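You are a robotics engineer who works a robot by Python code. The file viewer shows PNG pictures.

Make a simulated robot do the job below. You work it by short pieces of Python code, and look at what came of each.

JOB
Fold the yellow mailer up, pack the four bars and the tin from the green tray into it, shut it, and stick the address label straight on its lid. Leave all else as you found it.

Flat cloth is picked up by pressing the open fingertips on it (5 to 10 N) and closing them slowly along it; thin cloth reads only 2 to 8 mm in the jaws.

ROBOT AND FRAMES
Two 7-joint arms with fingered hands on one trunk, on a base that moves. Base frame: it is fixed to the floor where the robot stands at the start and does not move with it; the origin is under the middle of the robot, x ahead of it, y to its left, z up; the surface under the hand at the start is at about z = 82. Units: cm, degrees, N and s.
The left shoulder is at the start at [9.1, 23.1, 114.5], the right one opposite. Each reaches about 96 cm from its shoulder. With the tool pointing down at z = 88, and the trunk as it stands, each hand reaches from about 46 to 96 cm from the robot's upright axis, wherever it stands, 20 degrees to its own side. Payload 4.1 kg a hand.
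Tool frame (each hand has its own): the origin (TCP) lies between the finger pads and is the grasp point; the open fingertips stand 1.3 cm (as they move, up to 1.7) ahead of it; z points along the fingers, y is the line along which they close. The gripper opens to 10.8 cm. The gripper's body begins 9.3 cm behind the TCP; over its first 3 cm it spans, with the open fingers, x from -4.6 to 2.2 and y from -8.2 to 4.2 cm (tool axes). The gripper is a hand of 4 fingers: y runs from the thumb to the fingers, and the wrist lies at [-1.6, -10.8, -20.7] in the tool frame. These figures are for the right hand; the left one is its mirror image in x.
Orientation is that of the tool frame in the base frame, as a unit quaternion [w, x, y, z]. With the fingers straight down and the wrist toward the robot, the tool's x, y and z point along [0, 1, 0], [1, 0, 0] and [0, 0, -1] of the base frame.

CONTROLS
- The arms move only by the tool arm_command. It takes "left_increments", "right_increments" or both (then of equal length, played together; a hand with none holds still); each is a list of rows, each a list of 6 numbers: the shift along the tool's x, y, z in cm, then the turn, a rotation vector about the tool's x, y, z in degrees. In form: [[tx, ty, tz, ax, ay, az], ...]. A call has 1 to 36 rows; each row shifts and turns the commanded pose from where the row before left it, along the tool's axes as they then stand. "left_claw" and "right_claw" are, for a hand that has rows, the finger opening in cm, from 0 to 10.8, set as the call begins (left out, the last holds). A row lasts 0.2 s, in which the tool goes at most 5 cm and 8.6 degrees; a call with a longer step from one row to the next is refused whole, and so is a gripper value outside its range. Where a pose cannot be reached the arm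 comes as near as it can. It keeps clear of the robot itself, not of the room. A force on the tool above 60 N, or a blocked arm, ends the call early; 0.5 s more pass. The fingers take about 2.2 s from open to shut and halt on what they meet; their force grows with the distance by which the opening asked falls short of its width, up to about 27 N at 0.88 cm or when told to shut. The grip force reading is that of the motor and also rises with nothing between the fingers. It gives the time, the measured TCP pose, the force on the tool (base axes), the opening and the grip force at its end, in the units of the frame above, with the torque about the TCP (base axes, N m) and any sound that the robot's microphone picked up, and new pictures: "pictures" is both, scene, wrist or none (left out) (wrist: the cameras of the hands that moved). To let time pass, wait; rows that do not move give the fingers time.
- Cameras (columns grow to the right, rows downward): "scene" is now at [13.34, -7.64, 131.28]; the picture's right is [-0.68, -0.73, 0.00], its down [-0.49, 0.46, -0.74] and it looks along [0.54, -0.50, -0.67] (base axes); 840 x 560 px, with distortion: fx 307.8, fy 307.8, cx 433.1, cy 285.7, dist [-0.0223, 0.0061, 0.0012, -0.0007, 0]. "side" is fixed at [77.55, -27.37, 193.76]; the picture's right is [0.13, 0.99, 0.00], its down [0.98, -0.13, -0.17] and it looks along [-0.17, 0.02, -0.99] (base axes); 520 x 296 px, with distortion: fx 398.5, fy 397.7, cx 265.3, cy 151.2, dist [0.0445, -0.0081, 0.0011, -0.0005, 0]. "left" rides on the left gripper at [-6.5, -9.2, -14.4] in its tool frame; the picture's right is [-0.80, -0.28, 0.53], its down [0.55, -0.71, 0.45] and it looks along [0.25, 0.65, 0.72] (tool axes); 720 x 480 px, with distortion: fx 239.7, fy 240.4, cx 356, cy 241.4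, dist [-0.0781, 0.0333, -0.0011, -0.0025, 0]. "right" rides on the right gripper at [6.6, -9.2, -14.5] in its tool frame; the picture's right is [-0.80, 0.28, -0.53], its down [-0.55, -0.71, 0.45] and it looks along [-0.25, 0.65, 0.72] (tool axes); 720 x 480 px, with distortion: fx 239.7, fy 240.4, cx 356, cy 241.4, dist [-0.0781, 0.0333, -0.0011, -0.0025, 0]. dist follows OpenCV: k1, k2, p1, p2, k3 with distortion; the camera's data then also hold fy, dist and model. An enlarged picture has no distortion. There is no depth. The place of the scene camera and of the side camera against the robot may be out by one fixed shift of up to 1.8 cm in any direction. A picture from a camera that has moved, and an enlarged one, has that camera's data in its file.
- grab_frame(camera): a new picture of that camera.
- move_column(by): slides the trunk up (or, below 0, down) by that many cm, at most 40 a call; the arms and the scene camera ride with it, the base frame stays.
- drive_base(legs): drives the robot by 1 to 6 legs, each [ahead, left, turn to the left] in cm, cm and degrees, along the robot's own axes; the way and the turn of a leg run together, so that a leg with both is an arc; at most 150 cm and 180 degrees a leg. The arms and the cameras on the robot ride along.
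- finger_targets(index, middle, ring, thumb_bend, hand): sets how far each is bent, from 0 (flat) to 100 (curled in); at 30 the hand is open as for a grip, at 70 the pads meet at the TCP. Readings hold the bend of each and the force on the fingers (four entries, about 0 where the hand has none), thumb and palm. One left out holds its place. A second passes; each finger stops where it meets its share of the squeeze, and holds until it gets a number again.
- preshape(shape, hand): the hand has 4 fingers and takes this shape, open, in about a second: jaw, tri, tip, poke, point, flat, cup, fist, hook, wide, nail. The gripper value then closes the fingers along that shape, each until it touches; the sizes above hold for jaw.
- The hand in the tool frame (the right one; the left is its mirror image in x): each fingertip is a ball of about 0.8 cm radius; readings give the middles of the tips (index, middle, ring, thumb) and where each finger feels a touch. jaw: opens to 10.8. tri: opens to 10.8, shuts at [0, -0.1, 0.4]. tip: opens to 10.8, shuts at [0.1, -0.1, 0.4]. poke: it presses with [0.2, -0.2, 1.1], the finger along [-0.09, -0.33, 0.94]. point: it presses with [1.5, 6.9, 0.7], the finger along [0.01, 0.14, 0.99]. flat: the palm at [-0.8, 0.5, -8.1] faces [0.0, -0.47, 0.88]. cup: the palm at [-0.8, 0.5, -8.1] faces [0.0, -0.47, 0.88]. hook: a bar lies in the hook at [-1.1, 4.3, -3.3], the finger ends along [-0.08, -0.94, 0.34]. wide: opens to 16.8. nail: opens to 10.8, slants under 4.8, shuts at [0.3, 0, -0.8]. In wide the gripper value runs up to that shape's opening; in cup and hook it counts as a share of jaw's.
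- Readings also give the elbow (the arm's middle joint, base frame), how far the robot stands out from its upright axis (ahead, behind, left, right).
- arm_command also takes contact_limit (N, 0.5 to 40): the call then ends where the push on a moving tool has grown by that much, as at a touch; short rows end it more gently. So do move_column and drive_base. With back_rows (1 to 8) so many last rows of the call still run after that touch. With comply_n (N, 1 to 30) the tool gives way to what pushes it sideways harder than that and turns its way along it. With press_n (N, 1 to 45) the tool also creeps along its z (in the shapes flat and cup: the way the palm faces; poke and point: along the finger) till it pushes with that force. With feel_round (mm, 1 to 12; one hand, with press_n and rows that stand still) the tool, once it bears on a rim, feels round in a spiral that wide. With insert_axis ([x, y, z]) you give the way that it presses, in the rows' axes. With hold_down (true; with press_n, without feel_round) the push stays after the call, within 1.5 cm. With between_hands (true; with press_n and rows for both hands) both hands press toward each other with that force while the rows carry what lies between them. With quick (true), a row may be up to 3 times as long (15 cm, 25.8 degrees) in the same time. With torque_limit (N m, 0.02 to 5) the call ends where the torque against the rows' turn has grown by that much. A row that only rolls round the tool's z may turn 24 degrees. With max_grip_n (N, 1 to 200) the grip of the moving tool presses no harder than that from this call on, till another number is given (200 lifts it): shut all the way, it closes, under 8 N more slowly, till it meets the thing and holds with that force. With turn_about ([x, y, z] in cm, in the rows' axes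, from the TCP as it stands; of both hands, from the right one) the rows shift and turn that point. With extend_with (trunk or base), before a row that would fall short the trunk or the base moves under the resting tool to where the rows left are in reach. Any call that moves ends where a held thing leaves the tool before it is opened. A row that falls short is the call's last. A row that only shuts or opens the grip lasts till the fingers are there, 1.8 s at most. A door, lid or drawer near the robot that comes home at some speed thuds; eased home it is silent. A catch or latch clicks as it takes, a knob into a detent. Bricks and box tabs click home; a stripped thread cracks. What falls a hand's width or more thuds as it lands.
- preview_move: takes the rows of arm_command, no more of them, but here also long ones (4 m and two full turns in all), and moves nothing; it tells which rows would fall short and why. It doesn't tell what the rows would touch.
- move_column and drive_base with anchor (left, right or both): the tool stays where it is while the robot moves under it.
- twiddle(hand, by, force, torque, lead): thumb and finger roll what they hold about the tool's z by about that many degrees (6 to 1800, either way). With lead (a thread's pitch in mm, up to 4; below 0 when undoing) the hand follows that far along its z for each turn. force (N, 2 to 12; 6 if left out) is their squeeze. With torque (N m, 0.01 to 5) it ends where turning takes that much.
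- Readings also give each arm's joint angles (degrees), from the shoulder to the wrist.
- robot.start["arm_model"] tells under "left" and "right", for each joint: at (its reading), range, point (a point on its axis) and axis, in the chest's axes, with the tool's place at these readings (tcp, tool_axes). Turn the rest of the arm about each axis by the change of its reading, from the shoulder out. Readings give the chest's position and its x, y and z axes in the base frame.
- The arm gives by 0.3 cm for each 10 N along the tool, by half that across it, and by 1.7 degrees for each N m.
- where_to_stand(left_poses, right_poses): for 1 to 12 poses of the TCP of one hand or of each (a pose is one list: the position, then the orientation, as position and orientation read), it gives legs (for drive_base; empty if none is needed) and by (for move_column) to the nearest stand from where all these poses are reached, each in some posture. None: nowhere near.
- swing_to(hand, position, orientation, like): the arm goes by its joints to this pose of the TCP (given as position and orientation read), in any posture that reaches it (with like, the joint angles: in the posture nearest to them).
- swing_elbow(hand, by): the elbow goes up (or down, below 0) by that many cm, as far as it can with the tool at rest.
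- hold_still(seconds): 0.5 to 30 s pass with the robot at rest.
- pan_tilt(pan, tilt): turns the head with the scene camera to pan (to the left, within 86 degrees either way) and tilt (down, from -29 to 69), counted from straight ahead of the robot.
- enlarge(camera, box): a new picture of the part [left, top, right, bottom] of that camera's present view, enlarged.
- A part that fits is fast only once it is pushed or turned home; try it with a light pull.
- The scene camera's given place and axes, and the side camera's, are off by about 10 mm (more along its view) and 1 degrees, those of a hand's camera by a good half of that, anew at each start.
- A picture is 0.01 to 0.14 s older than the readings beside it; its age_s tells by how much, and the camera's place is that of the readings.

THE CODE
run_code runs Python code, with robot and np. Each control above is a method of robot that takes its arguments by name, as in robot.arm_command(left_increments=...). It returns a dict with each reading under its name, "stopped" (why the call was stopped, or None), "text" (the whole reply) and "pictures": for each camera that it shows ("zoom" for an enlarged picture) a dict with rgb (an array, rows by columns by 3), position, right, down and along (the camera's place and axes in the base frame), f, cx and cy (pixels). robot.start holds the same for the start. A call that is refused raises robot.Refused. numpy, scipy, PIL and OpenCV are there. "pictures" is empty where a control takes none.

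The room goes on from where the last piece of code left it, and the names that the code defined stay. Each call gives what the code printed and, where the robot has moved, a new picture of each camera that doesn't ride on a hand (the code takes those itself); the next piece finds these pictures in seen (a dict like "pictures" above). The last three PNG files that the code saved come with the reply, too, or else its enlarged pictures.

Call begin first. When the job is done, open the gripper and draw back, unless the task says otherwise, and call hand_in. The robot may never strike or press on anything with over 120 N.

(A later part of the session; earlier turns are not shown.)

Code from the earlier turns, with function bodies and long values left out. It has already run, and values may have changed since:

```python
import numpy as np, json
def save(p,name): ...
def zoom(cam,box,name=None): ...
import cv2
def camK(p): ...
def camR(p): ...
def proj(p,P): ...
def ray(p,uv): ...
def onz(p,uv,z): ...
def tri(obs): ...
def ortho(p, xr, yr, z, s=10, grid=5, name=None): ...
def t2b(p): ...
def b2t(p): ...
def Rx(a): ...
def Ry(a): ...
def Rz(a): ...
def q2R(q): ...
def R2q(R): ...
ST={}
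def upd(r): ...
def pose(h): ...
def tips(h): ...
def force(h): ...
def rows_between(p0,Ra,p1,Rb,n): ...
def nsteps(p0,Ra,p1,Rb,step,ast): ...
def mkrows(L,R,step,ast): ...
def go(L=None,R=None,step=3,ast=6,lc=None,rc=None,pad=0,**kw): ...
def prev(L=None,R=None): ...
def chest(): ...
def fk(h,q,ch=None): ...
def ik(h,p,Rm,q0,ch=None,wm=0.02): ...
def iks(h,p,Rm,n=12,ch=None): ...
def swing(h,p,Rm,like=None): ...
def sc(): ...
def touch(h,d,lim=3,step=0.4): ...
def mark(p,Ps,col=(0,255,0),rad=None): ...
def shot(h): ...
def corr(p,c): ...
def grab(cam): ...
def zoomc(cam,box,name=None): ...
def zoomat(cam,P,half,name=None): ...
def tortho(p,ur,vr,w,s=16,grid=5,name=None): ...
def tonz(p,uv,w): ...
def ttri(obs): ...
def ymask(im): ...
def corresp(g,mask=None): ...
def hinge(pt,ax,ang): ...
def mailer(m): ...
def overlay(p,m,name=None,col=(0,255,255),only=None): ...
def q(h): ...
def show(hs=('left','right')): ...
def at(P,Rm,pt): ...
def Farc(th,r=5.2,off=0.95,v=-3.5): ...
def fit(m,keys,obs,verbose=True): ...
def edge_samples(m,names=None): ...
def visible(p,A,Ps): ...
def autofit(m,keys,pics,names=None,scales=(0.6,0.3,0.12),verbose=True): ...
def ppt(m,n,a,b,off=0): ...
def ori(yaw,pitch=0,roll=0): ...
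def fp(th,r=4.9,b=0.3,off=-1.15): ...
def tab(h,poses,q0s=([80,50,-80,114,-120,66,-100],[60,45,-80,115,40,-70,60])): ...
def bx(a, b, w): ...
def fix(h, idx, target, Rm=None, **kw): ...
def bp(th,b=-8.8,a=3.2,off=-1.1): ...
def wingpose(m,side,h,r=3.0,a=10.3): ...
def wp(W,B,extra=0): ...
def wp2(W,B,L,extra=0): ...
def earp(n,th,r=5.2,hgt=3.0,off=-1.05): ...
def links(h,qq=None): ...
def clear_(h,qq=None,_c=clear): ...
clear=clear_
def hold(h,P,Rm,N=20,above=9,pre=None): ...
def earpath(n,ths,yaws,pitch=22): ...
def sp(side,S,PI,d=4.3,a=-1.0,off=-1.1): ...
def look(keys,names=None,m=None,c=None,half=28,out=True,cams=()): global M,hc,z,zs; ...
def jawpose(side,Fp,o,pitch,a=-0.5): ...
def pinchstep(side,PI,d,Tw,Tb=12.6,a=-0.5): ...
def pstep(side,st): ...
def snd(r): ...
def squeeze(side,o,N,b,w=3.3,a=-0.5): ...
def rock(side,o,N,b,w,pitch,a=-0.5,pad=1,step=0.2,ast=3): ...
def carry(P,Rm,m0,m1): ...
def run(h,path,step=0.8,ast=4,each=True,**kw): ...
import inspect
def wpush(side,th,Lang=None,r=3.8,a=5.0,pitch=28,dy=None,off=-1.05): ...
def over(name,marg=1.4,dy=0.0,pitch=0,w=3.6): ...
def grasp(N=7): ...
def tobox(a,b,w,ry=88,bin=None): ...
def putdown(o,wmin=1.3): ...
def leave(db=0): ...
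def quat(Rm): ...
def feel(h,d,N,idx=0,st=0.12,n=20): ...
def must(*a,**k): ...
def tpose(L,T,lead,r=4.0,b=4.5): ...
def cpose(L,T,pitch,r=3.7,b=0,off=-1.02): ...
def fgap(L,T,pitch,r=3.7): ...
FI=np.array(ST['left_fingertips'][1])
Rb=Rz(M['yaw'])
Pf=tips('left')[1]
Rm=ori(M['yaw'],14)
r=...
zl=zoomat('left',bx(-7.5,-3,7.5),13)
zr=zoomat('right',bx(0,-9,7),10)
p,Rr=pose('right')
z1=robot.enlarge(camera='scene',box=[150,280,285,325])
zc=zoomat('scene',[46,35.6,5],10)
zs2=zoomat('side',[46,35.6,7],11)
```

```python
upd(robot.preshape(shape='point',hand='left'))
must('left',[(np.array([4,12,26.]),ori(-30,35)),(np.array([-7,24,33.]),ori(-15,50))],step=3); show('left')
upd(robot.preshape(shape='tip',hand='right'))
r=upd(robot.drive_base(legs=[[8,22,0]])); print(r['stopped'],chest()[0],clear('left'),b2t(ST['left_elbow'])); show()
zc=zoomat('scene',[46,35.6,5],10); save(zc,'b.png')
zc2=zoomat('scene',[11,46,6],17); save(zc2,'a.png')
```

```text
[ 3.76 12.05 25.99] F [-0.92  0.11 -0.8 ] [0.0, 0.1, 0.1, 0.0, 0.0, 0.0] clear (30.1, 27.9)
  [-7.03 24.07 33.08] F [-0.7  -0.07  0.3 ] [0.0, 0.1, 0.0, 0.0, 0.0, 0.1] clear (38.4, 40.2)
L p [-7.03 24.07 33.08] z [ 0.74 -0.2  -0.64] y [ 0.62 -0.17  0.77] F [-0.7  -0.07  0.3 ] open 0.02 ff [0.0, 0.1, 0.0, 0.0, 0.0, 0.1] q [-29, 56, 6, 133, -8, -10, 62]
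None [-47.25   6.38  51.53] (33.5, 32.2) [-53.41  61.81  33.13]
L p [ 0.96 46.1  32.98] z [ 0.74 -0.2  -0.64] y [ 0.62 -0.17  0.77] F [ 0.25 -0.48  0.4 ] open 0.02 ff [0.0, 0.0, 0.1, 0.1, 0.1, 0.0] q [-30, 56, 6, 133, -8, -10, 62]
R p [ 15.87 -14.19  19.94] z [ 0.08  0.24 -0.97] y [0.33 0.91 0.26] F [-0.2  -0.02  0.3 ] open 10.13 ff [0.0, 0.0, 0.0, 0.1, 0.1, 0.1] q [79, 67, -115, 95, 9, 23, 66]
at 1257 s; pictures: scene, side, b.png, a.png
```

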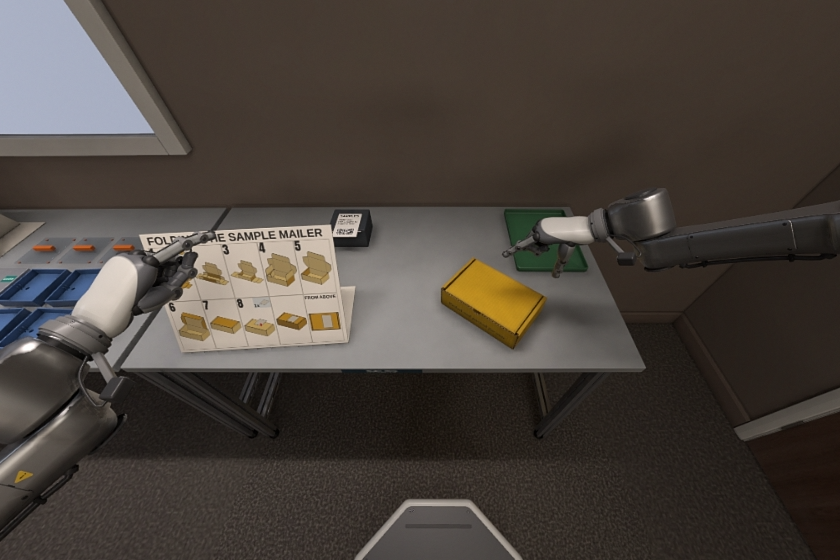

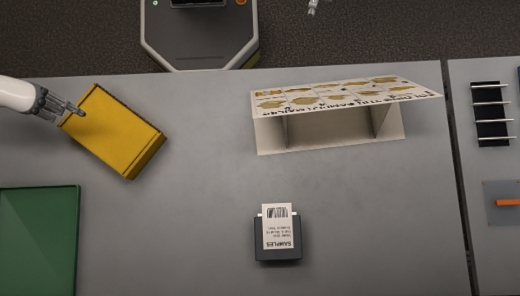

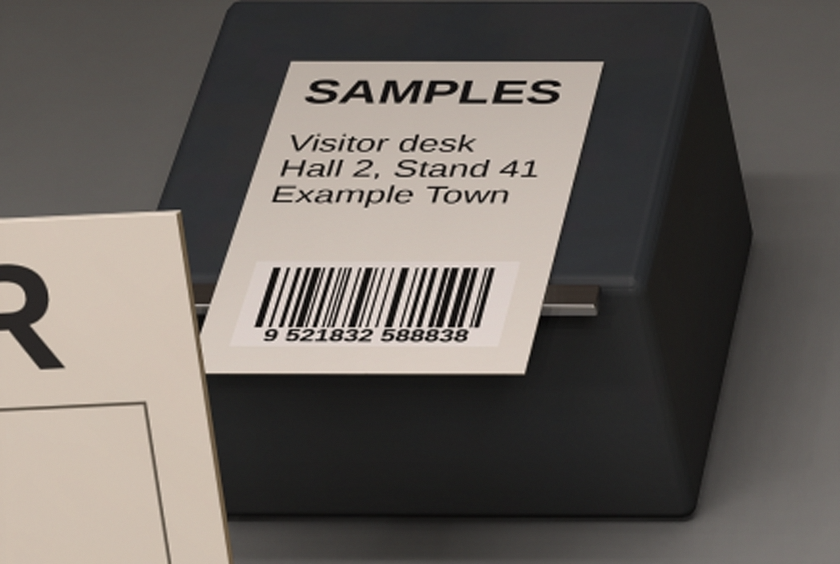

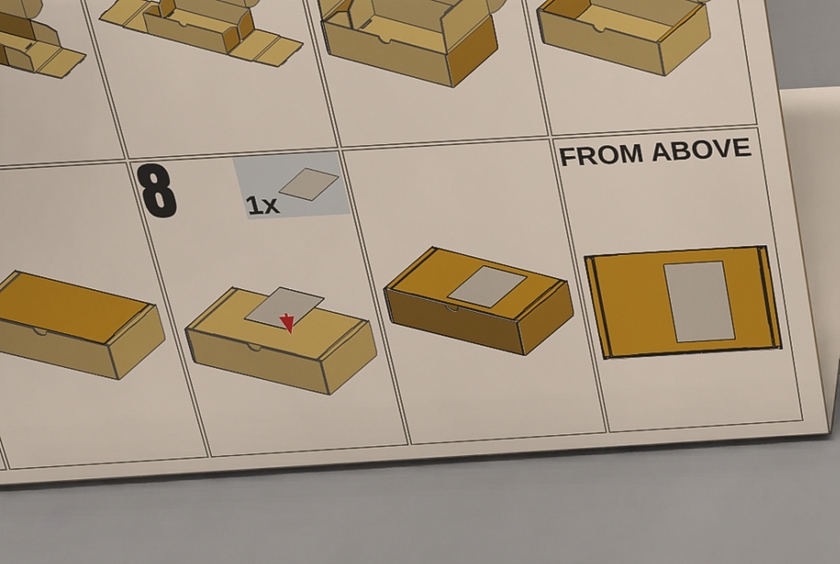

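```python
print('NR',ttri([(zc,(526,374)),(zs2,(168,17))])); print('FL',ttri([(zc,(291,61)),(zs2,(364,289))]))
print('bar R front',ttri([(zc,(597,306)),(zs2,(144,78))]))
for n,uv in (('NR',(168,17)),('NL',(350,11)),('FL',(364,289)),('barF',(144,78)),('barB',(145,95)),('body',(123,100))): print(n,tonz(zs2,uv,7.3))
for n,uv in (('FR',(604,62)),('FL',(291,61)),('NR',(526,374))): print(n,tonz(zc,uv,7.3))
print(tonz(zc,(695,517),0),tonz(zc,(640,290),7.2))
ch=chest()
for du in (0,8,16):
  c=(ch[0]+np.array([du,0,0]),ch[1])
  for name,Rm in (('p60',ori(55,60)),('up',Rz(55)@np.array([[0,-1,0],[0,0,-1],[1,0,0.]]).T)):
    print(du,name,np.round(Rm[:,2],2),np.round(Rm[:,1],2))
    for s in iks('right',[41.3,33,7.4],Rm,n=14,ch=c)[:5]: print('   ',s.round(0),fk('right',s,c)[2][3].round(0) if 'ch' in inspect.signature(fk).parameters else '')
```

```text
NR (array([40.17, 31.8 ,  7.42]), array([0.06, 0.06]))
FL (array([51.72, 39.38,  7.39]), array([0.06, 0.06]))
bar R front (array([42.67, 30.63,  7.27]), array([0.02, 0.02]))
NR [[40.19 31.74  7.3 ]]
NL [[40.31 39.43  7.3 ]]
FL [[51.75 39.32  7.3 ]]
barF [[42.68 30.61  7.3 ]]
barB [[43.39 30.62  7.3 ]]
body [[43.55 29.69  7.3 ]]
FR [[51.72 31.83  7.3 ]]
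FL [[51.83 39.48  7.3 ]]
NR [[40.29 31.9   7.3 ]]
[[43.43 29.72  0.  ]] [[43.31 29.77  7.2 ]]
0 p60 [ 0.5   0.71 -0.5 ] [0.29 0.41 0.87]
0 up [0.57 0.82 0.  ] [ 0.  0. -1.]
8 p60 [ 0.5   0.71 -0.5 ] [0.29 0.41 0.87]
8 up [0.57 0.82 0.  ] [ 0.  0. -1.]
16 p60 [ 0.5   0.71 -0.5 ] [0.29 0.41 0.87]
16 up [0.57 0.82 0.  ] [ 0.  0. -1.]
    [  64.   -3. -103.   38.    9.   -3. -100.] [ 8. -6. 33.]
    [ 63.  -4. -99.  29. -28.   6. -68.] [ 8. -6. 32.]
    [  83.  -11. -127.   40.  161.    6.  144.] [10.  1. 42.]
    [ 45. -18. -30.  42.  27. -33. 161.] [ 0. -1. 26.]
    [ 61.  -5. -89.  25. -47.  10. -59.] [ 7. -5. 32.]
at 1257 s; pictures: none, as the robot has not moved
```

```python
RUP=np.array([[0,-1,0],[0,0,-1],[1,0,0.]]).T
def up(yaw,tilt=0): return Rz(yaw)@Ry(tilt)@RUP
upd(robot.preshape(shape='jaw',hand='right')); 
p,Rm=pose('left'); go(L=(p+[0,0,5],Rm),R=(np.array([12,-12,32.]),ori(50,45)),rc=2.6,step=3); show()
Pt=np.array([16,-2,28.]); Rt=up(42,10)
q0=np.array(ST['right_joint angles']); q1,e=ik('right',Pt,Rt,np.array([64,30,-90,90,0,0,-100.])); print(q1.round(0),e)
for t in np.linspace(0,1,7):
    f=fk('right',q0+(q1-q0)*t); print(round(t,2),f[0].round(0),f[2][3].round(0),f[2][5].round(0))
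r=swing('right',Pt,Rt,like=q1); print(r['stopped']); show('right'); print(b2t(ST['right_elbow']))
```

```text
L p [ 0.96 45.98 38.02] z [ 0.74 -0.2  -0.64] y [ 0.62 -0.17  0.77] F [ 0.   0.  -0.3] open 0.02 ff [0.0, 0.0, 0.1, 0.0, 0.0, 0.0] q [-31, 63, 12, 137, -4, -14, 65]
R p [ 11.96 -12.03  31.99] z [ 0.46  0.54 -0.71] y [0.45 0.54 0.71] F [ 0.58 -0.75  0.3 ] open 2.46 ff [0.1, 0.1, 0.1, 0.1, 0.1, 0.0] q [23, 69, -43, 122, 15, -2, 49]
[  74.   63.  -97.  126.   28.  -39. -111.] 0.0009103922251655908
0.0 [ 12. -12.  32.] [-28. -51.  39.] [ -2. -30.  39.]
0.17 [ 13. -10.  30.] [-24. -50.  40.] [ -0. -26.  39.]
0.33 [15. -8. 29.] [-21. -49.  42.] [  0. -23.  40.]
0.5 [16. -6. 29.] [-18. -48.  44.] [  1. -20.  40.]
0.67 [16. -4. 28.] [-15. -46.  47.] [  1. -17.  41.]
0.83 [16. -3. 28.] [-13. -45.  49.] [  1. -15.  42.]
1.0 [16. -2. 28.] [-11. -43.  53.] [  1. -13.  42.]
None
R p [15.93 -2.03 28.08] z [ 0.73  0.66 -0.18] y [-0.13 -0.12 -0.98] F [ 0.42 -0.16  0.5 ] open 2.46 ff [0.0, 0.0, 0.2, 0.0, 0.1, 0.0] q [75, 63, -98, 127, 28, -39, -110]
[-10.74 -43.7   53.02]
at 1266 s; pictures: scene, side
```

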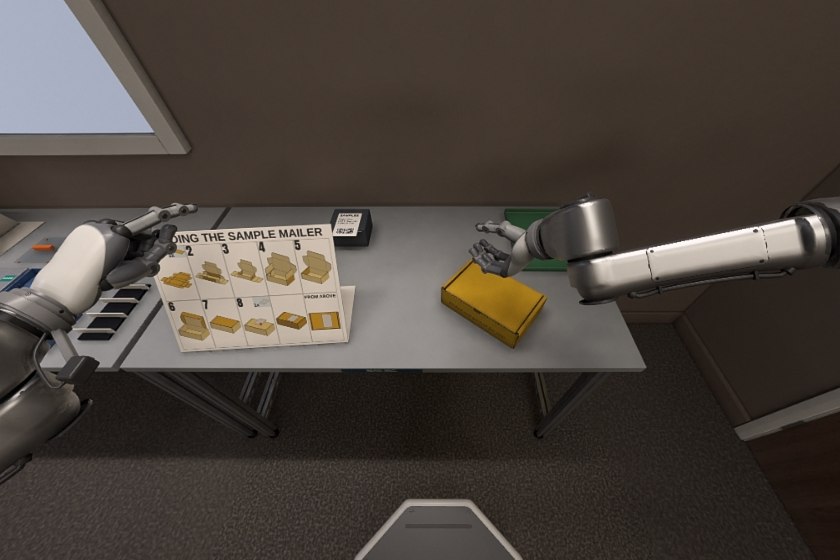

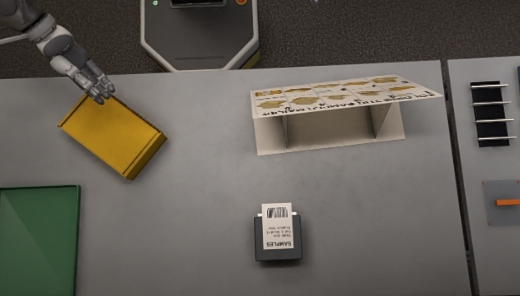

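```python
r=upd(robot.drive_base(legs=[[14,8.5,0]])); print(r['stopped'],chest()[0],clear('left'),clear('right'))
Rg=up(42,2); G=np.array([41.35,33.7,7.38]); TP=[0,-0.05,0.38]
pg,_=at(G,Rg,TP)
path=[(pg-9*Rg[:,2]+[2,-3,10],Rg),(pg-6*Rg[:,2]+[0,0,2],Rg),(pg-4.5*Rg[:,2],Rg)]
print(prev(R=path+[(pg,Rg)]))
must('right',path,step=2); show('right'); print(tips('right'))
pr=grab('right'); save(pr,'a.png'); zr=zoomat('right',[44,35,7.4],8,'b.png'); zs3=zoomat('side',[38,30,7.4],16,'c.png')
```

```text
None [-33.2   14.96  51.34] (32.4, 22.3) (32.8, 30.1)
every row is in reach
right fingertips at the last pose, as now bent (base frame): [[75.0, -25.8, 87.2], [73.9, -24.4, 87.2], [72.6, -23.1, 87.2], [74.5, -25.1, 91.4]]
  [36.55 24.56 17.65] F [ 0.08  0.21 -0.8 ] [0.1, 0.0, 0.0, 0.1, 0.1, 0.1] clear (18.9, 10.5)
  [36.44 29.43  9.44] F [ 0.05 -0.5  -0.1 ] [0.1, 0.1, 0.1, 0.0, 0.0, 0.0] clear (10.7, 6.9)
  [37.79 30.3   7.56] F [-0.06 -0.41  0.6 ] [0.1, 0.1, 0.0, 0.0, 0.0, 0.0] clear (8.8, 7.1)
R p [37.79 30.3   7.56] z [ 0.74  0.67 -0.03] y [-0.03 -0.02 -1.  ] F [-0.06 -0.41  0.6 ] open 2.46 ff [0.1, 0.1, 0.0, 0.0, 0.0, 0.0] q [57, 15, -92, 70, 4, -29, -102]
[[38.58 30.    5.46]
 [37.33 31.26  5.46]
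 [35.91 32.44  5.45]
 [38.   30.64  9.6 ]]
at 1273 s; pictures: scene, side, a.png, b.png, c.png
```

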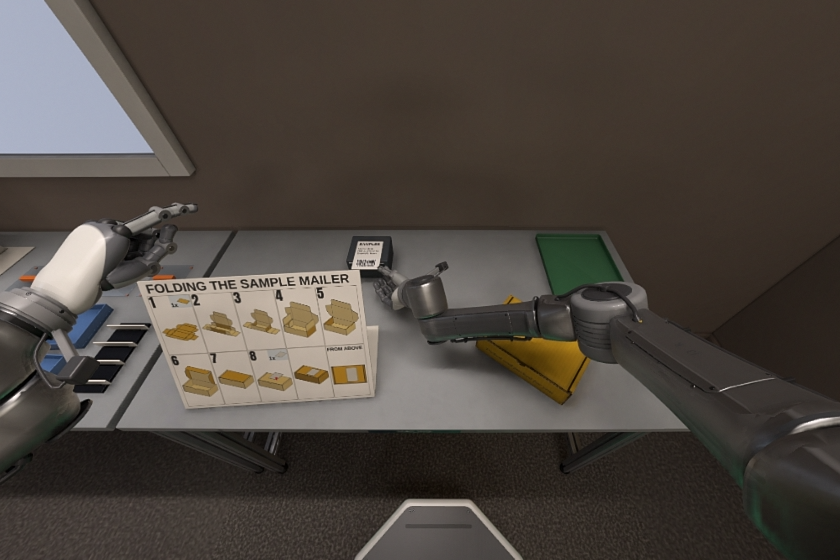

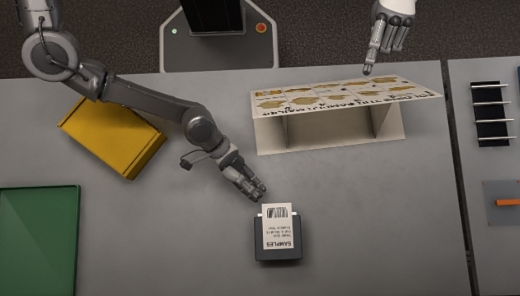

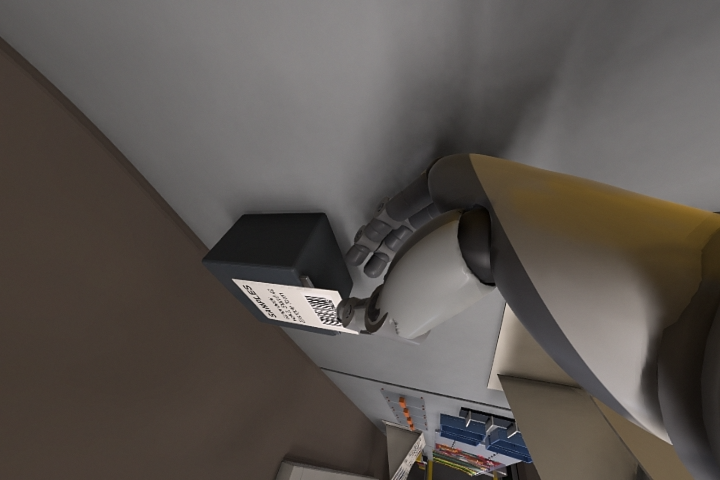

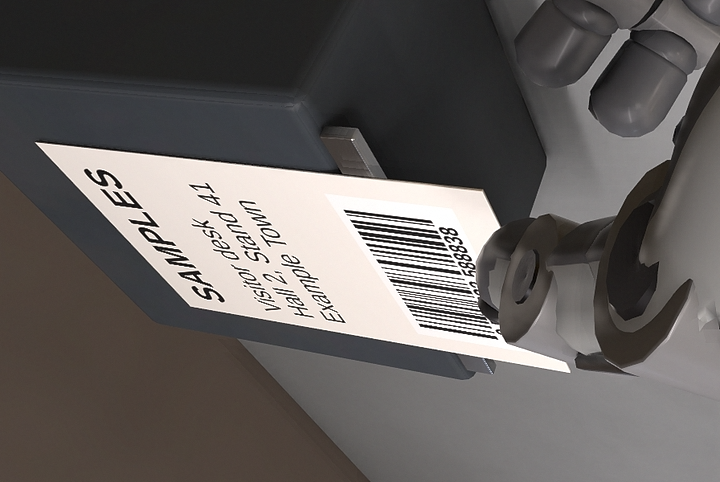

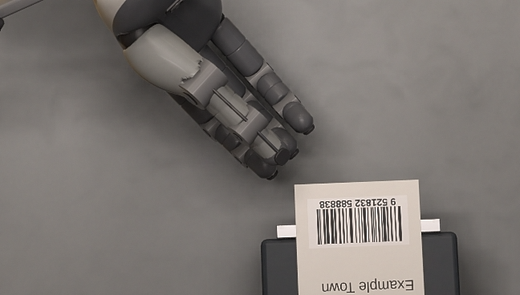

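```python
for n,uv in (('NR',(484,189)),('NL',(569,372)),('FR',(35,143)),('FL',(190,305))): print(n,tonz(zr,uv,7.4))
TP=[0,-0.2,0.38]; pg,_=at(G,Rg,TP)
r=go(R=(pg,Rg),step=0.5,contact_limit=3); print(r['stopped']); show('right'); print(tips('right'))
zr=zoomat('right',[43,34,7.4],7,'a.png'); zs3=zoomat('side',[42,33,7.4],9,'b.png'); zc=zoomat('scene',[42,34,7.4],8,'c.png')
```

```text
NR [[40.35 32.51  7.4 ]]
NL [[40.48 40.56  7.4 ]]
FR [[52.16 32.46  7.4 ]]
FL [[52.17 40.26  7.4 ]]
None
R p [40.93 33.51  7.3 ] z [ 0.74  0.67 -0.03] y [-0.03 -0.02 -1.  ] F [-0.02  0.2  -0.8 ] open 2.46 ff [0.0, 0.0, 0.1, 0.0, 0.0, 0.0] q [60, 8, -93, 57, 9, -23, -104]
[[41.73 33.21  5.2 ]
 [40.48 34.46  5.2 ]
 [39.05 35.64  5.18]
 [41.14 33.85  9.34]]
at 1276 s; pictures: scene, side, a.png, b.png, c.png
```

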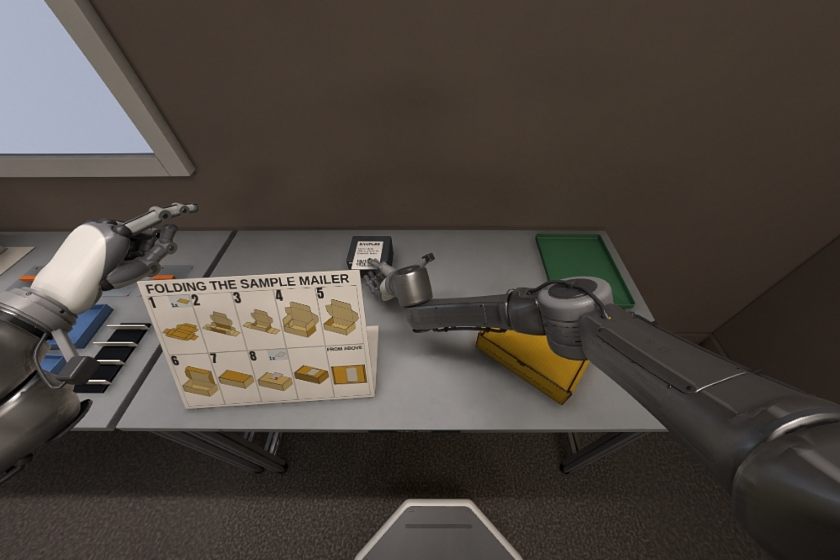

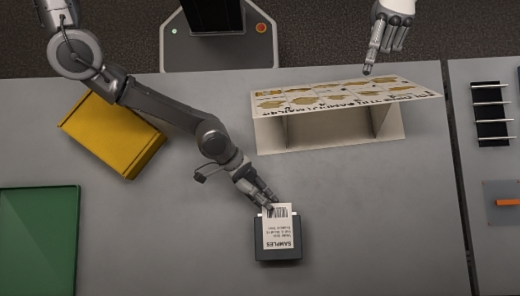

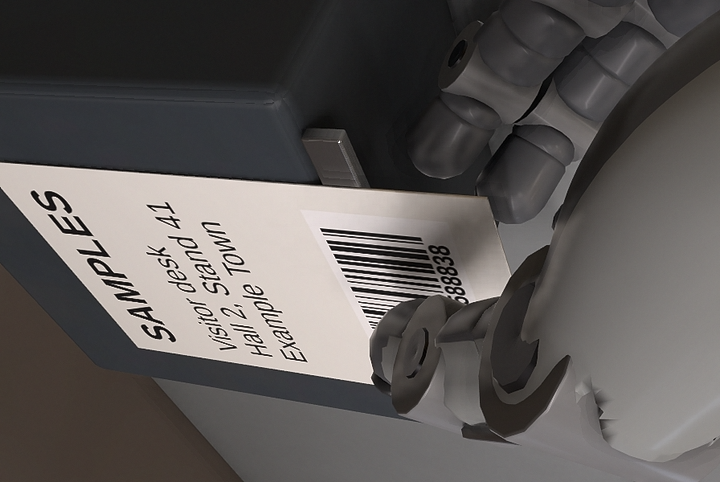

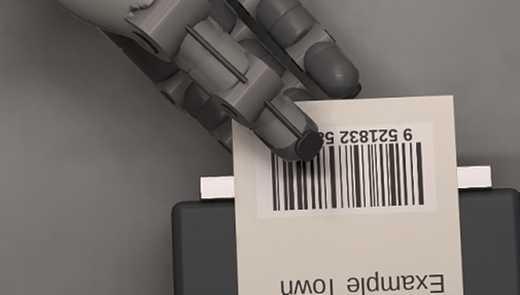

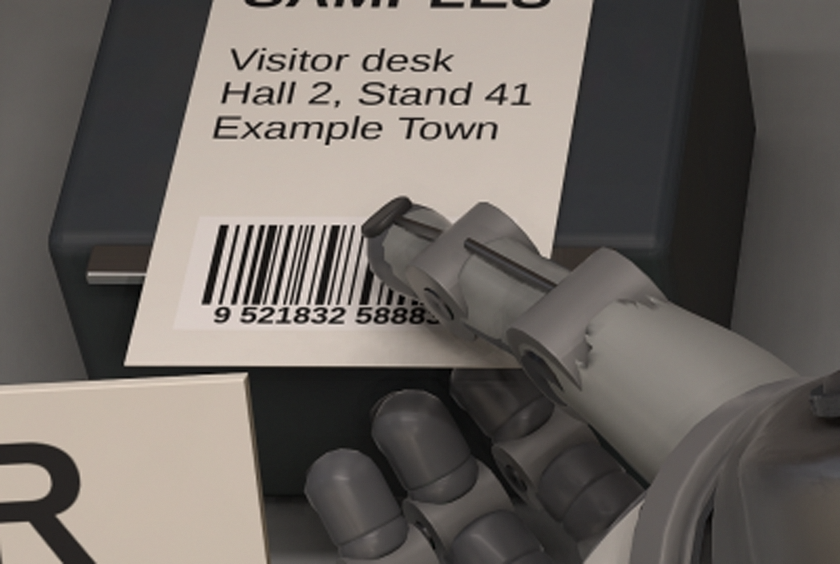

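```python
print('thumb',ttri([(zs3,(294,136)),(zc,(409,247))]),'ring',ttri([(zs3,(330,72)),(zc,(343,487))]),tips('right'))
print('NR hand/side',ttri([(zr,(487,197)),(zs3,(232,103))]), 'bar', ttri([(zr,(344,129)),(zs3,(200,177))]))
print('NL',ttri([(zc,(124,366)),(zs3,(453,96))]))
```

```text
thumb (array([41.45, 33.95,  9.29]), array([0.09, 0.09])) ring (array([39.14, 35.45,  5.25]), array([0.18, 0.18])) [[41.73 33.21  5.2 ]
 [40.48 34.46  5.2 ]
 [39.05 35.64  5.18]
 [41.14 33.85  9.34]]
NR hand/side (array([40.08, 31.88,  7.72]), array([0.14, 0.14])) bar (array([42.52, 30.69,  7.35]), array([0.15, 0.15]))
NL (array([40.3 , 39.46,  7.32]), array([0.07, 0.07]))
at 1276 s; pictures: none, as the robot has not moved
```

```python
p,Rm=pose('right'); go(R=(p+[0.17,-0.03,-0.02],Rg),step=0.2,pad=1)
r=go(R=(None,None),rc=0,pad=10,max_grip_n=7); show('right'); print(tips('right'),snd(r),ST['right_moment'])
zr=zoomat('right',[45,35,7.4],9,'a.png'); zs3=zoomat('side',[45,35,7.4],11,'b.png'); zc=zoomat('scene',[45,35,7.4],9,'c.png')
```

```text
R p [41.09 33.52  7.21] z [ 0.74  0.67 -0.04] y [-0.02 -0.03 -1.  ] F [-1.88 -0.29  0.5 ] open 0.0 ff [5.1, 0.1, 0.1, 0.1, 5.6, 0.1] q [60, 8, -94, 57, 9, -23, -104]
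  >> left_mean force: [0.04, -0.08, 0.15]
  >> right_mean force: [-0.98, 0.24, 0.46]
  >> right_touch: [[1.15, -0.03, 0.73], -, -, [0.1, -0.3, 0.3]]
[[41.96 33.25  6.68]
 [40.62 34.47  6.67]
 [39.2  35.57  7.16]
 [41.39 33.69  8.23]] [] [0.07, 0.05, 0.0]
at 1280 s; pictures: scene, side, a.png, b.png, c.png
```

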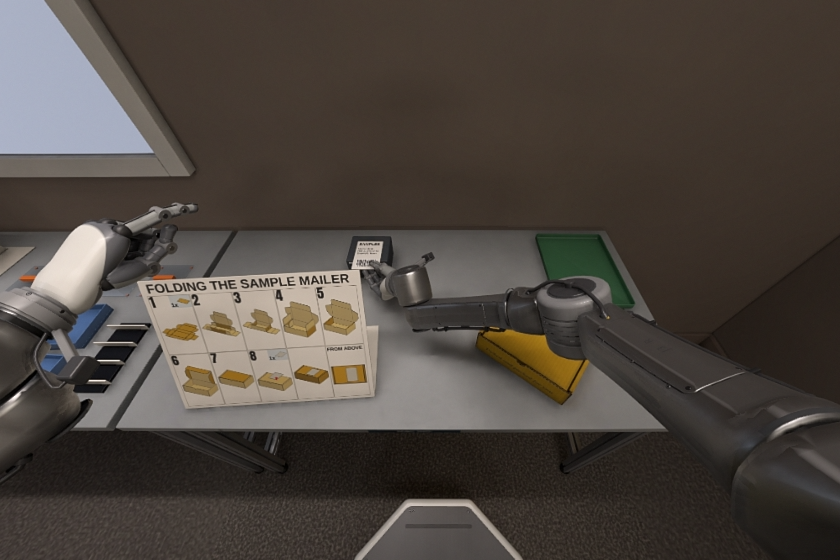

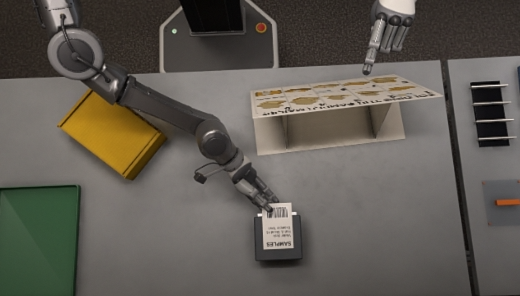

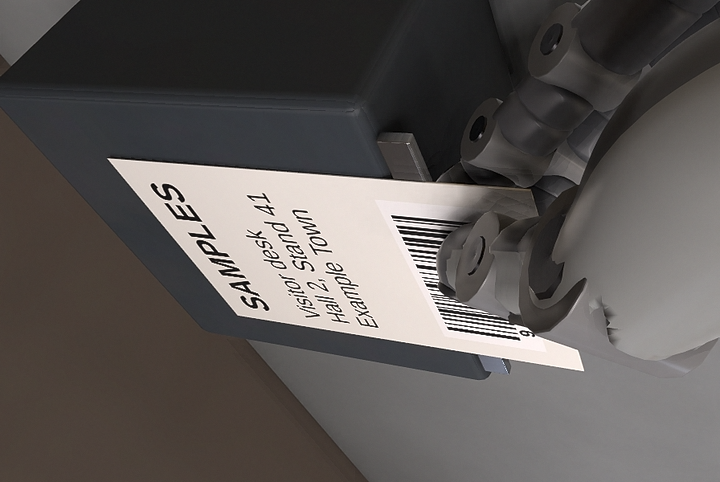

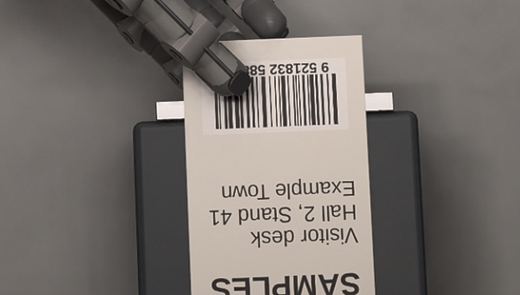

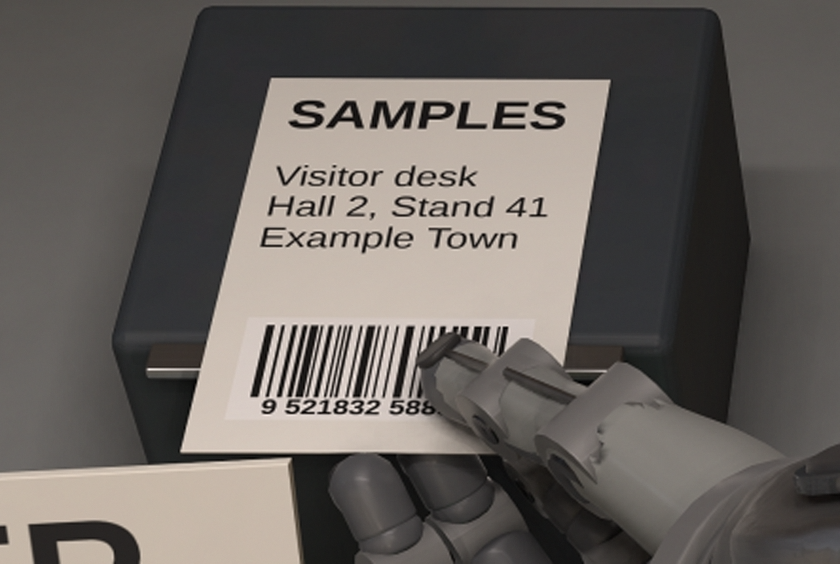

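```python
go(R=(None,None),rc=1.2,pad=4)
Rg=up(36,2); G=np.array([41.17,33.55,7.38]); pg,_=at(G,Rg,[0,-0.2,0.38])
must('right',[(pg,Rg)],step=0.3,ast=2,pad=2); print(tips('right'))
r=go(R=(None,None),rc=0,pad=9,max_grip_n=7); show('right'); print(tips('right'),snd(r),ST['right_moment'])
zs3=zoomat('side',[45,35,7.4],11,'b.png'); zc=zoomat('scene',[45,35,7.4],9,'c.png')
```

```text
[40.82 33.46  7.18] F [ 0.86 -0.52  0.3 ] [0.0, 0.0, 0.0, 0.0, 0.1, 0.1] clear (8.6, 3.4)
[[41.64 33.08  5.8 ]
 [40.54 34.49  5.86]
 [39.06 35.69  5.8 ]
 [41.15 33.72  8.48]]
R p [40.77 33.5   7.25] z [ 0.81  0.59 -0.04] y [-0.03 -0.02 -1.  ] F [-0.78 -0.28  2.9 ] open 0.0 ff [2.4, 0.5, 0.1, 0.0, 6.5, 0.0] q [58, 6, -90, 58, 7, -30, -102]
  >> left_mean force: [0.14, -0.05, -0.08]
  >> right_mean force: [-0.27, -0.03, 2.4]
  >> right_touch: [[0.79, -0.24, 0.23], [-1.08, -0.17, 0.27], -, [0.14, -0.24, 0.39]]
[[41.57 33.03  6.83]
 [40.37 34.46  6.74]
 [39.11 35.86  7.1 ]
 [41.13 33.65  8.15]] [] [-0.02, 0.0, 0.02]
at 1286 s; pictures: scene, side, b.png, c.png
```

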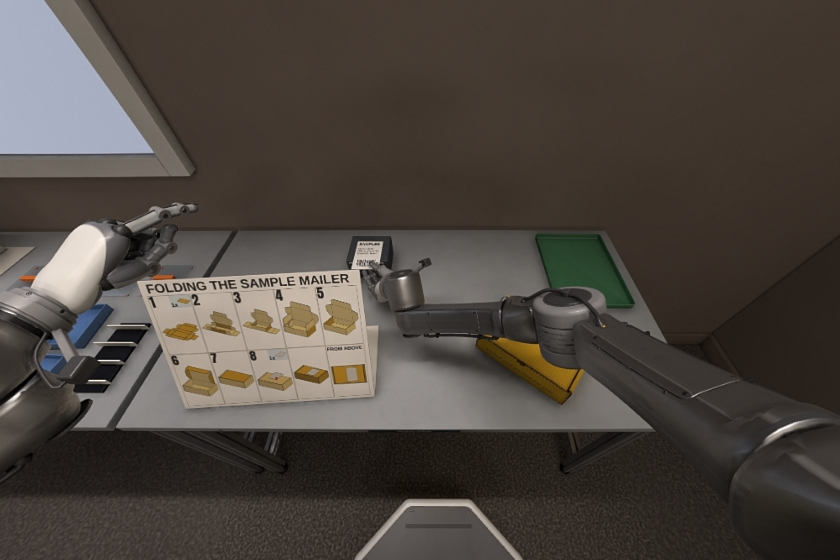

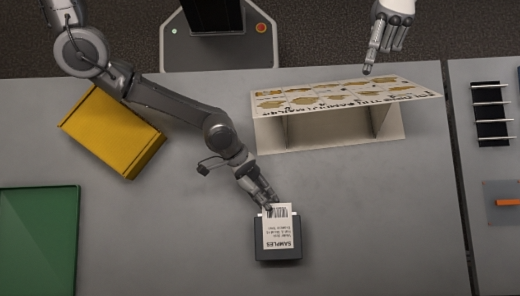

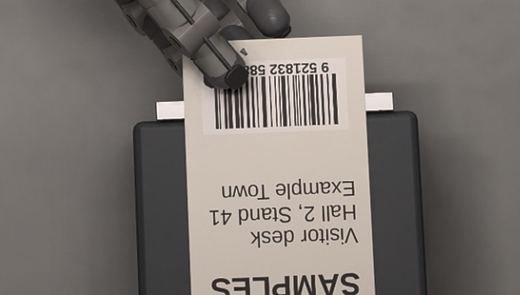

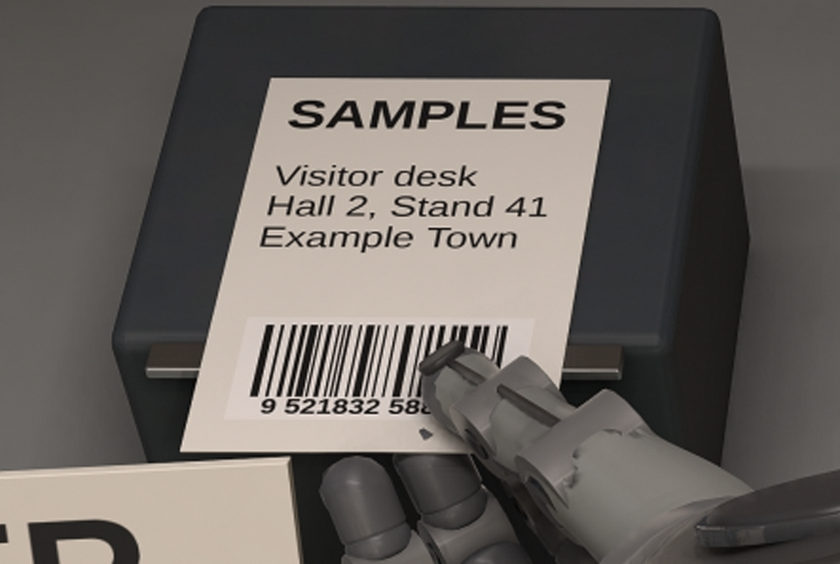

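```python
p0,_=pose('right')
for d in ([0,0,0.15],[0,0,0.35],[-0.05,-0.03,0.6],[-0.1,-0.05,1.0]):
    r=go(R=(p0+d,Rg),step=0.1,pad=2); print(pose('right')[0],ST.get('right_mean force'),force('right'),ST['right_finger forces'],snd(r))
    if np.linalg.norm(force('right'))>9: break
zr=zoomat('right',[45,35,7.8],9,'a.png'); zs3=zoomat('side',[45,35,7.4],11,'b.png'); zc=zoomat('scene',[45,35,7.4],9,'c.png')
```

```text
[40.77 33.5   7.29] [-0.61, 0.06, 1.93] [-1.27 -0.33  2.2 ] [3.3, 0.7, 0.1, 0.0, 5.5, 0.0] []
[40.94 33.5   7.7 ] [-0.21, -0.06, 0.16] [-0.56  0.55  0.  ] [3.5, 1.8, 0.0, 0.0, 5.4, 0.0] []
[40.77 33.47  7.77] [0.27, 0.15, -1.35] [ 0.9   0.09 -0.3 ] [4.0, 1.8, 0.0, 0.1, 4.6, 0.1] []
[40.45 33.45  8.27] [0.11, 0.28, 0.09] [ 0.37  0.34 -0.4 ] [3.6, 1.4, 0.3, 0.0, 5.3, 0.0] []
at 1292 s; pictures: scene, side, a.png, b.png, c.png
```

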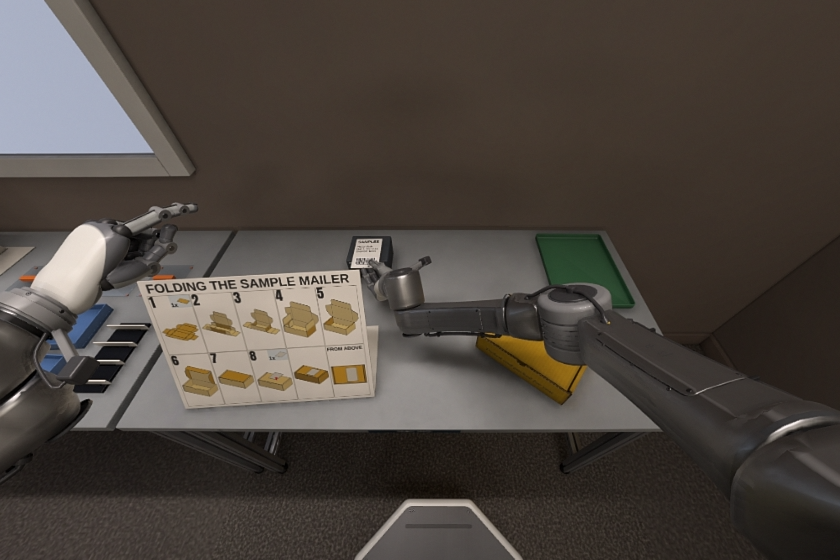

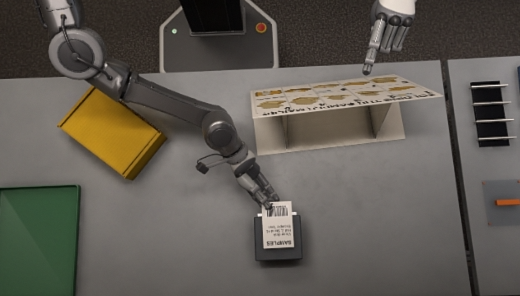

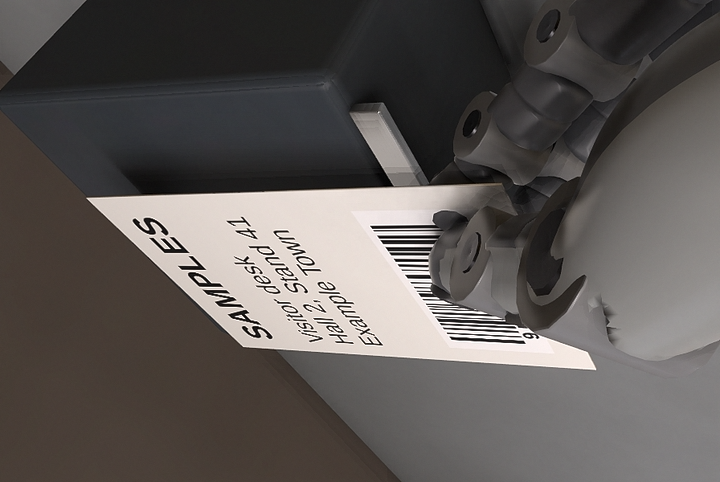

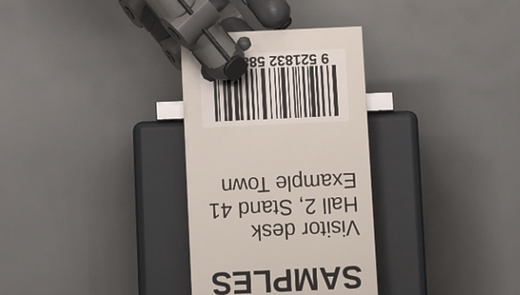

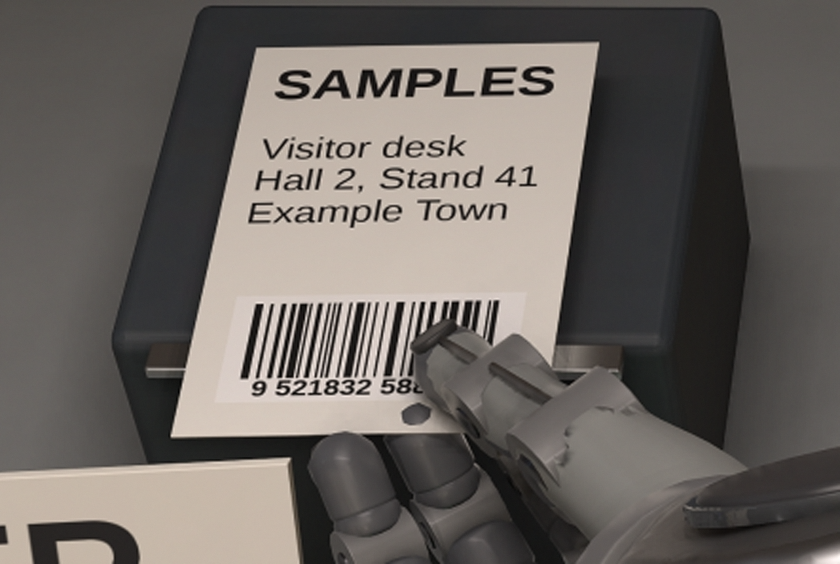

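```python
p0,_=pose('right')
must('right',[(p0+[0,-1.5,3],Rg),(np.array([38,18,15.]),up(30,2)),(np.array([36,10,17.]),up(20,2))],step=1.5,ast=3); show('right')
p,Rm=pose('right'); c=p+Rm@np.array([-1,0,5])
zr=zoomat('right',c,9,'a.png'); zs3=zoomat('side',c,12,'b.png'); zc=zoomat('scene',c,10,'c.png')
```

```text
[40.62 32.   11.29] F [ 0.59  0.16 -0.4 ] [3.5, 1.3, 0.3, 0.1, 5.1, 0.0] clear (12.5, 4.1)
  [37.88 18.02 15.17] F [0.22 0.83 0.3 ] [3.9, 1.9, 0.2, 0.0, 6.0, 0.1] clear (16.5, 14.2)
  [35.83  9.95 17.12] F [-0.32  0.17  0.4 ] [3.8, 1.8, 0.3, 0.0, 5.9, 0.0] clear (18.1, 19.5)
R p [35.83  9.95 17.12] z [ 0.94  0.34 -0.03] y [-0.03 -0.   -1.  ] F [-0.32  0.17  0.4 ] open 0.0 ff [3.8, 1.8, 0.3, 0.0, 5.9, 0.0] q [53, 40, -85, 106, 2, -57, -93]
  >> right_touch: [[0.79, -0.14, 0.31], [-1.1, -0.04, 0.4], -, [0.14, -0.19, 0.32]]
at 1298 s; pictures: scene, side, a.png, b.png, c.png
```

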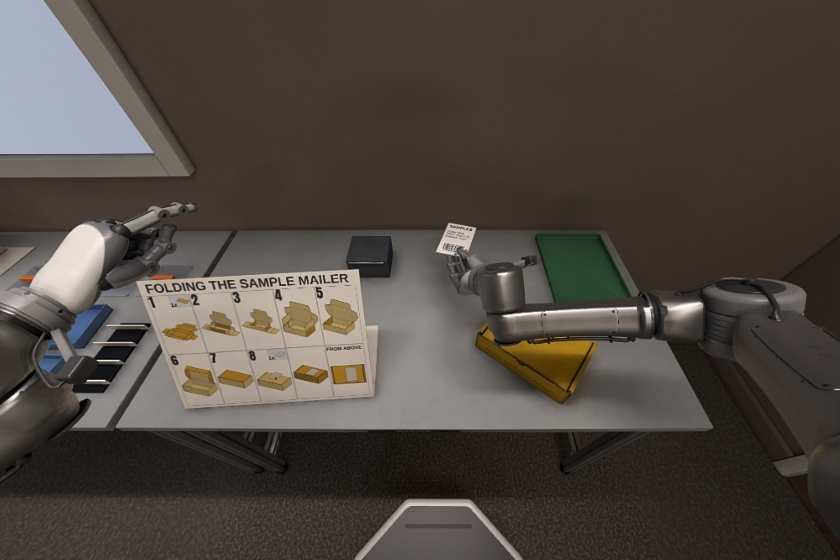

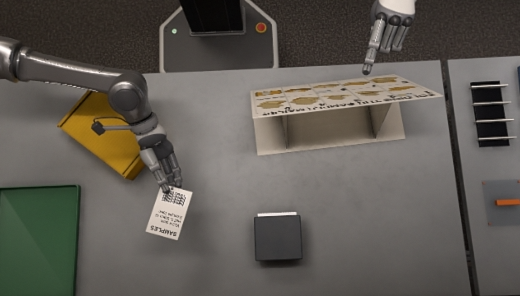

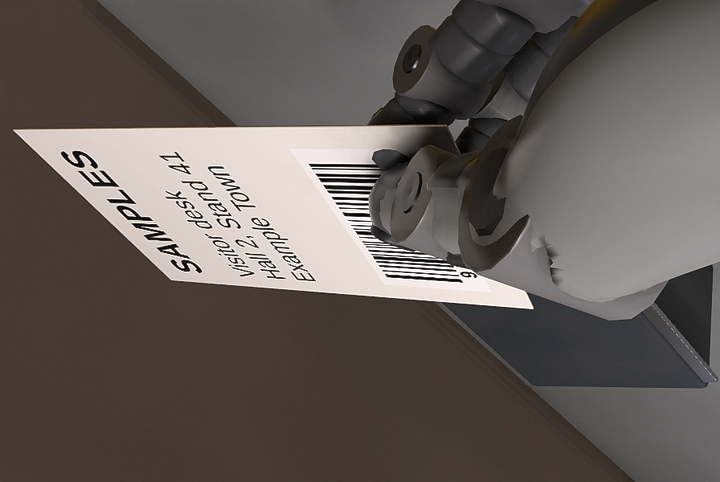

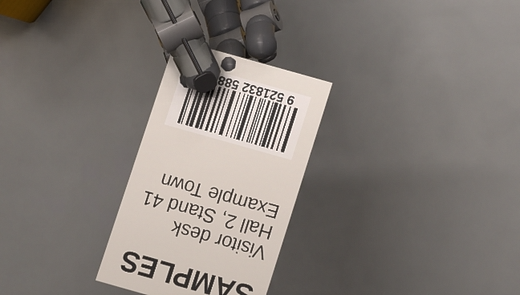

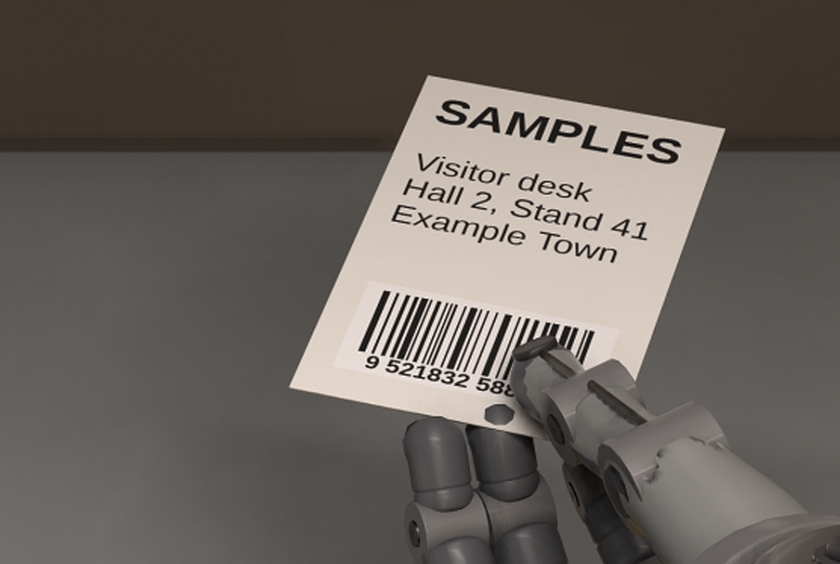

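```python
from scipy.optimize import least_squares
from scipy.spatial.transform import Rotation as Ro
from scipy.ndimage import map_coordinates, gaussian_filter
LL,LW=11.5,7.6
LC=np.array([[-1,-1,0],[-1,1,0],[1,1,0],[1,-1,0.]])*[LL/2,LW/2,0]  # NR NL FL FR
def lR(x): return Rz(x[3])@Ry(x[4])@Rx(x[5])
def lpts(x,P=LC): return P@lR(x).T+x[:3]
def lfit_c(x0,obs):
    f=lambda x:np.concatenate([(proj(p,t2b(lpts(x)[i]))[0]-uv)*np.linalg.norm(t2b(x0[:3])-p['position'])/p['f'] for p,i,uv in obs])
    s=least_squares(f,x0); print('corner res',np.abs(s.fun).max().round(2)); return s.x
def lfit(x,pics,free=(0,1,2,3,4,5),rng=(0.9,0.45,0.25)):
    x=np.array(x,float); free=list(free)
    for R_ in rng:
        ob=[]
        for p in pics:
            g=gaussian_filter(p['rgb'][...,2].astype(float),0.8); H,W=g.shape
            sc=np.linalg.norm(t2b(x[:3])-p['position'])/p['f']; uvc=proj(p,t2b(lpts(x))); cen=uvc.mean(0)
            for k in range(4):
                A,B=LC[k],LC[(k+1)%4]; d=uvc[(k+1)%4]-uvc[k]; n=np.array([d[1],-d[0]])/np.linalg.norm(d)
                if n@(uvc[k]-cen)<0: n=-n
                for t in np.linspace(0.05,0.95,19):
                    P=A+(B-A)*t; uv=proj(p,t2b(lpts(x,P[None])))[0]
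                    ss=np.arange(-R_/sc,R_/sc,0.5); q_=uv+ss[:,None]*n
                    if q_.min()<2 or q_[:,0].max()>W-3 or q_[:,1].max()>H-3 or len(ss)<8: continue
                    v=map_coordinates(g,[q_[:,1],q_[:,0]],order=1); gr=-(v[4:]-v[:-4]); j=gr.argmax()
                    if gr[j]>22 and v[max(j-3,0)]>125: ob.append((p,P,q_[j+2],n,sc))
        def f(y):
            xx=x.copy(); xx[free]=y
            return np.array([(proj(p,t2b(lpts(xx,P[None])))[0]-uv)@n*sc for p,P,uv,n,sc in ob])
        s=least_squares(f,x[free],loss='cauchy',f_scale=0.08); x[free]=s.x
    print('label',x.round(2),'n',len(ob),'med res',np.median(np.abs(s.fun)).round(3)); return x
def ldraw(p,x,col=(255,0,0),im=None):
    im=np.ascontiguousarray(p['rgb'].copy()) if im is None else im
    cv2.polylines(im,[np.round(proj(p,t2b(lpts(x)))*8).astype(np.int32)],True,col,1,cv2.LINE_AA,3); return im
x0=np.array([41,10,17.5,-16,0,0.])
obs=[(zc,2,(428,75)),(zc,3,(725,128)),(zc,1,(289,387)),(zs3,1,(332,83)),(zs3,3,(96,280))]
x=lfit_c(x0,obs); print(x.round(2)); x=lfit(x,[zc,zs3])
xh=lfit_c(x0,[(zr,3,(13,130)),(zr,2,(171,280)),(zr,1,(533,309)),(zr,0,(447,125))]); print(xh.round(2)); xh=lfit(xh,[zr])
def inhand(x):
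    p,Rm=pose('right'); return Rm.T@(x[:3]-p),Rm.T@lR(x)
LH=inhand(x); print(LH, inhand(xh))
save(np.hstack([cv2.resize(ldraw(zc,x),(720,480)),cv2.resize(ldraw(zr,x),(720,480))]),'a.png')
```

```text
corner res 0.06
[ 41.35  10.39  17.14 -18.22  -1.59  -1.66]
label [ 41.33  10.37  17.17 -18.24  -1.54  -1.65] n 118 med res 0.033
corner res 0.01
[ 41.38  10.76  17.47 -17.73  -1.76  -1.13]
label [ 41.36  10.7   17.51 -17.34  -1.42  -1.22] n 59 med res 0.001
(array([ 1.46, -0.21,  5.32]), array([[ 0.62, -0.79, -0.05],
       [-0.05,  0.02, -1.  ],
       [ 0.79,  0.62, -0.03]])) (array([ 1.16, -0.55,  5.45]), array([[ 0.6 , -0.8 , -0.04],
       [-0.05,  0.01, -1.  ],
       [ 0.8 ,  0.6 , -0.04]]))
at 1298 s; pictures: a.png
```

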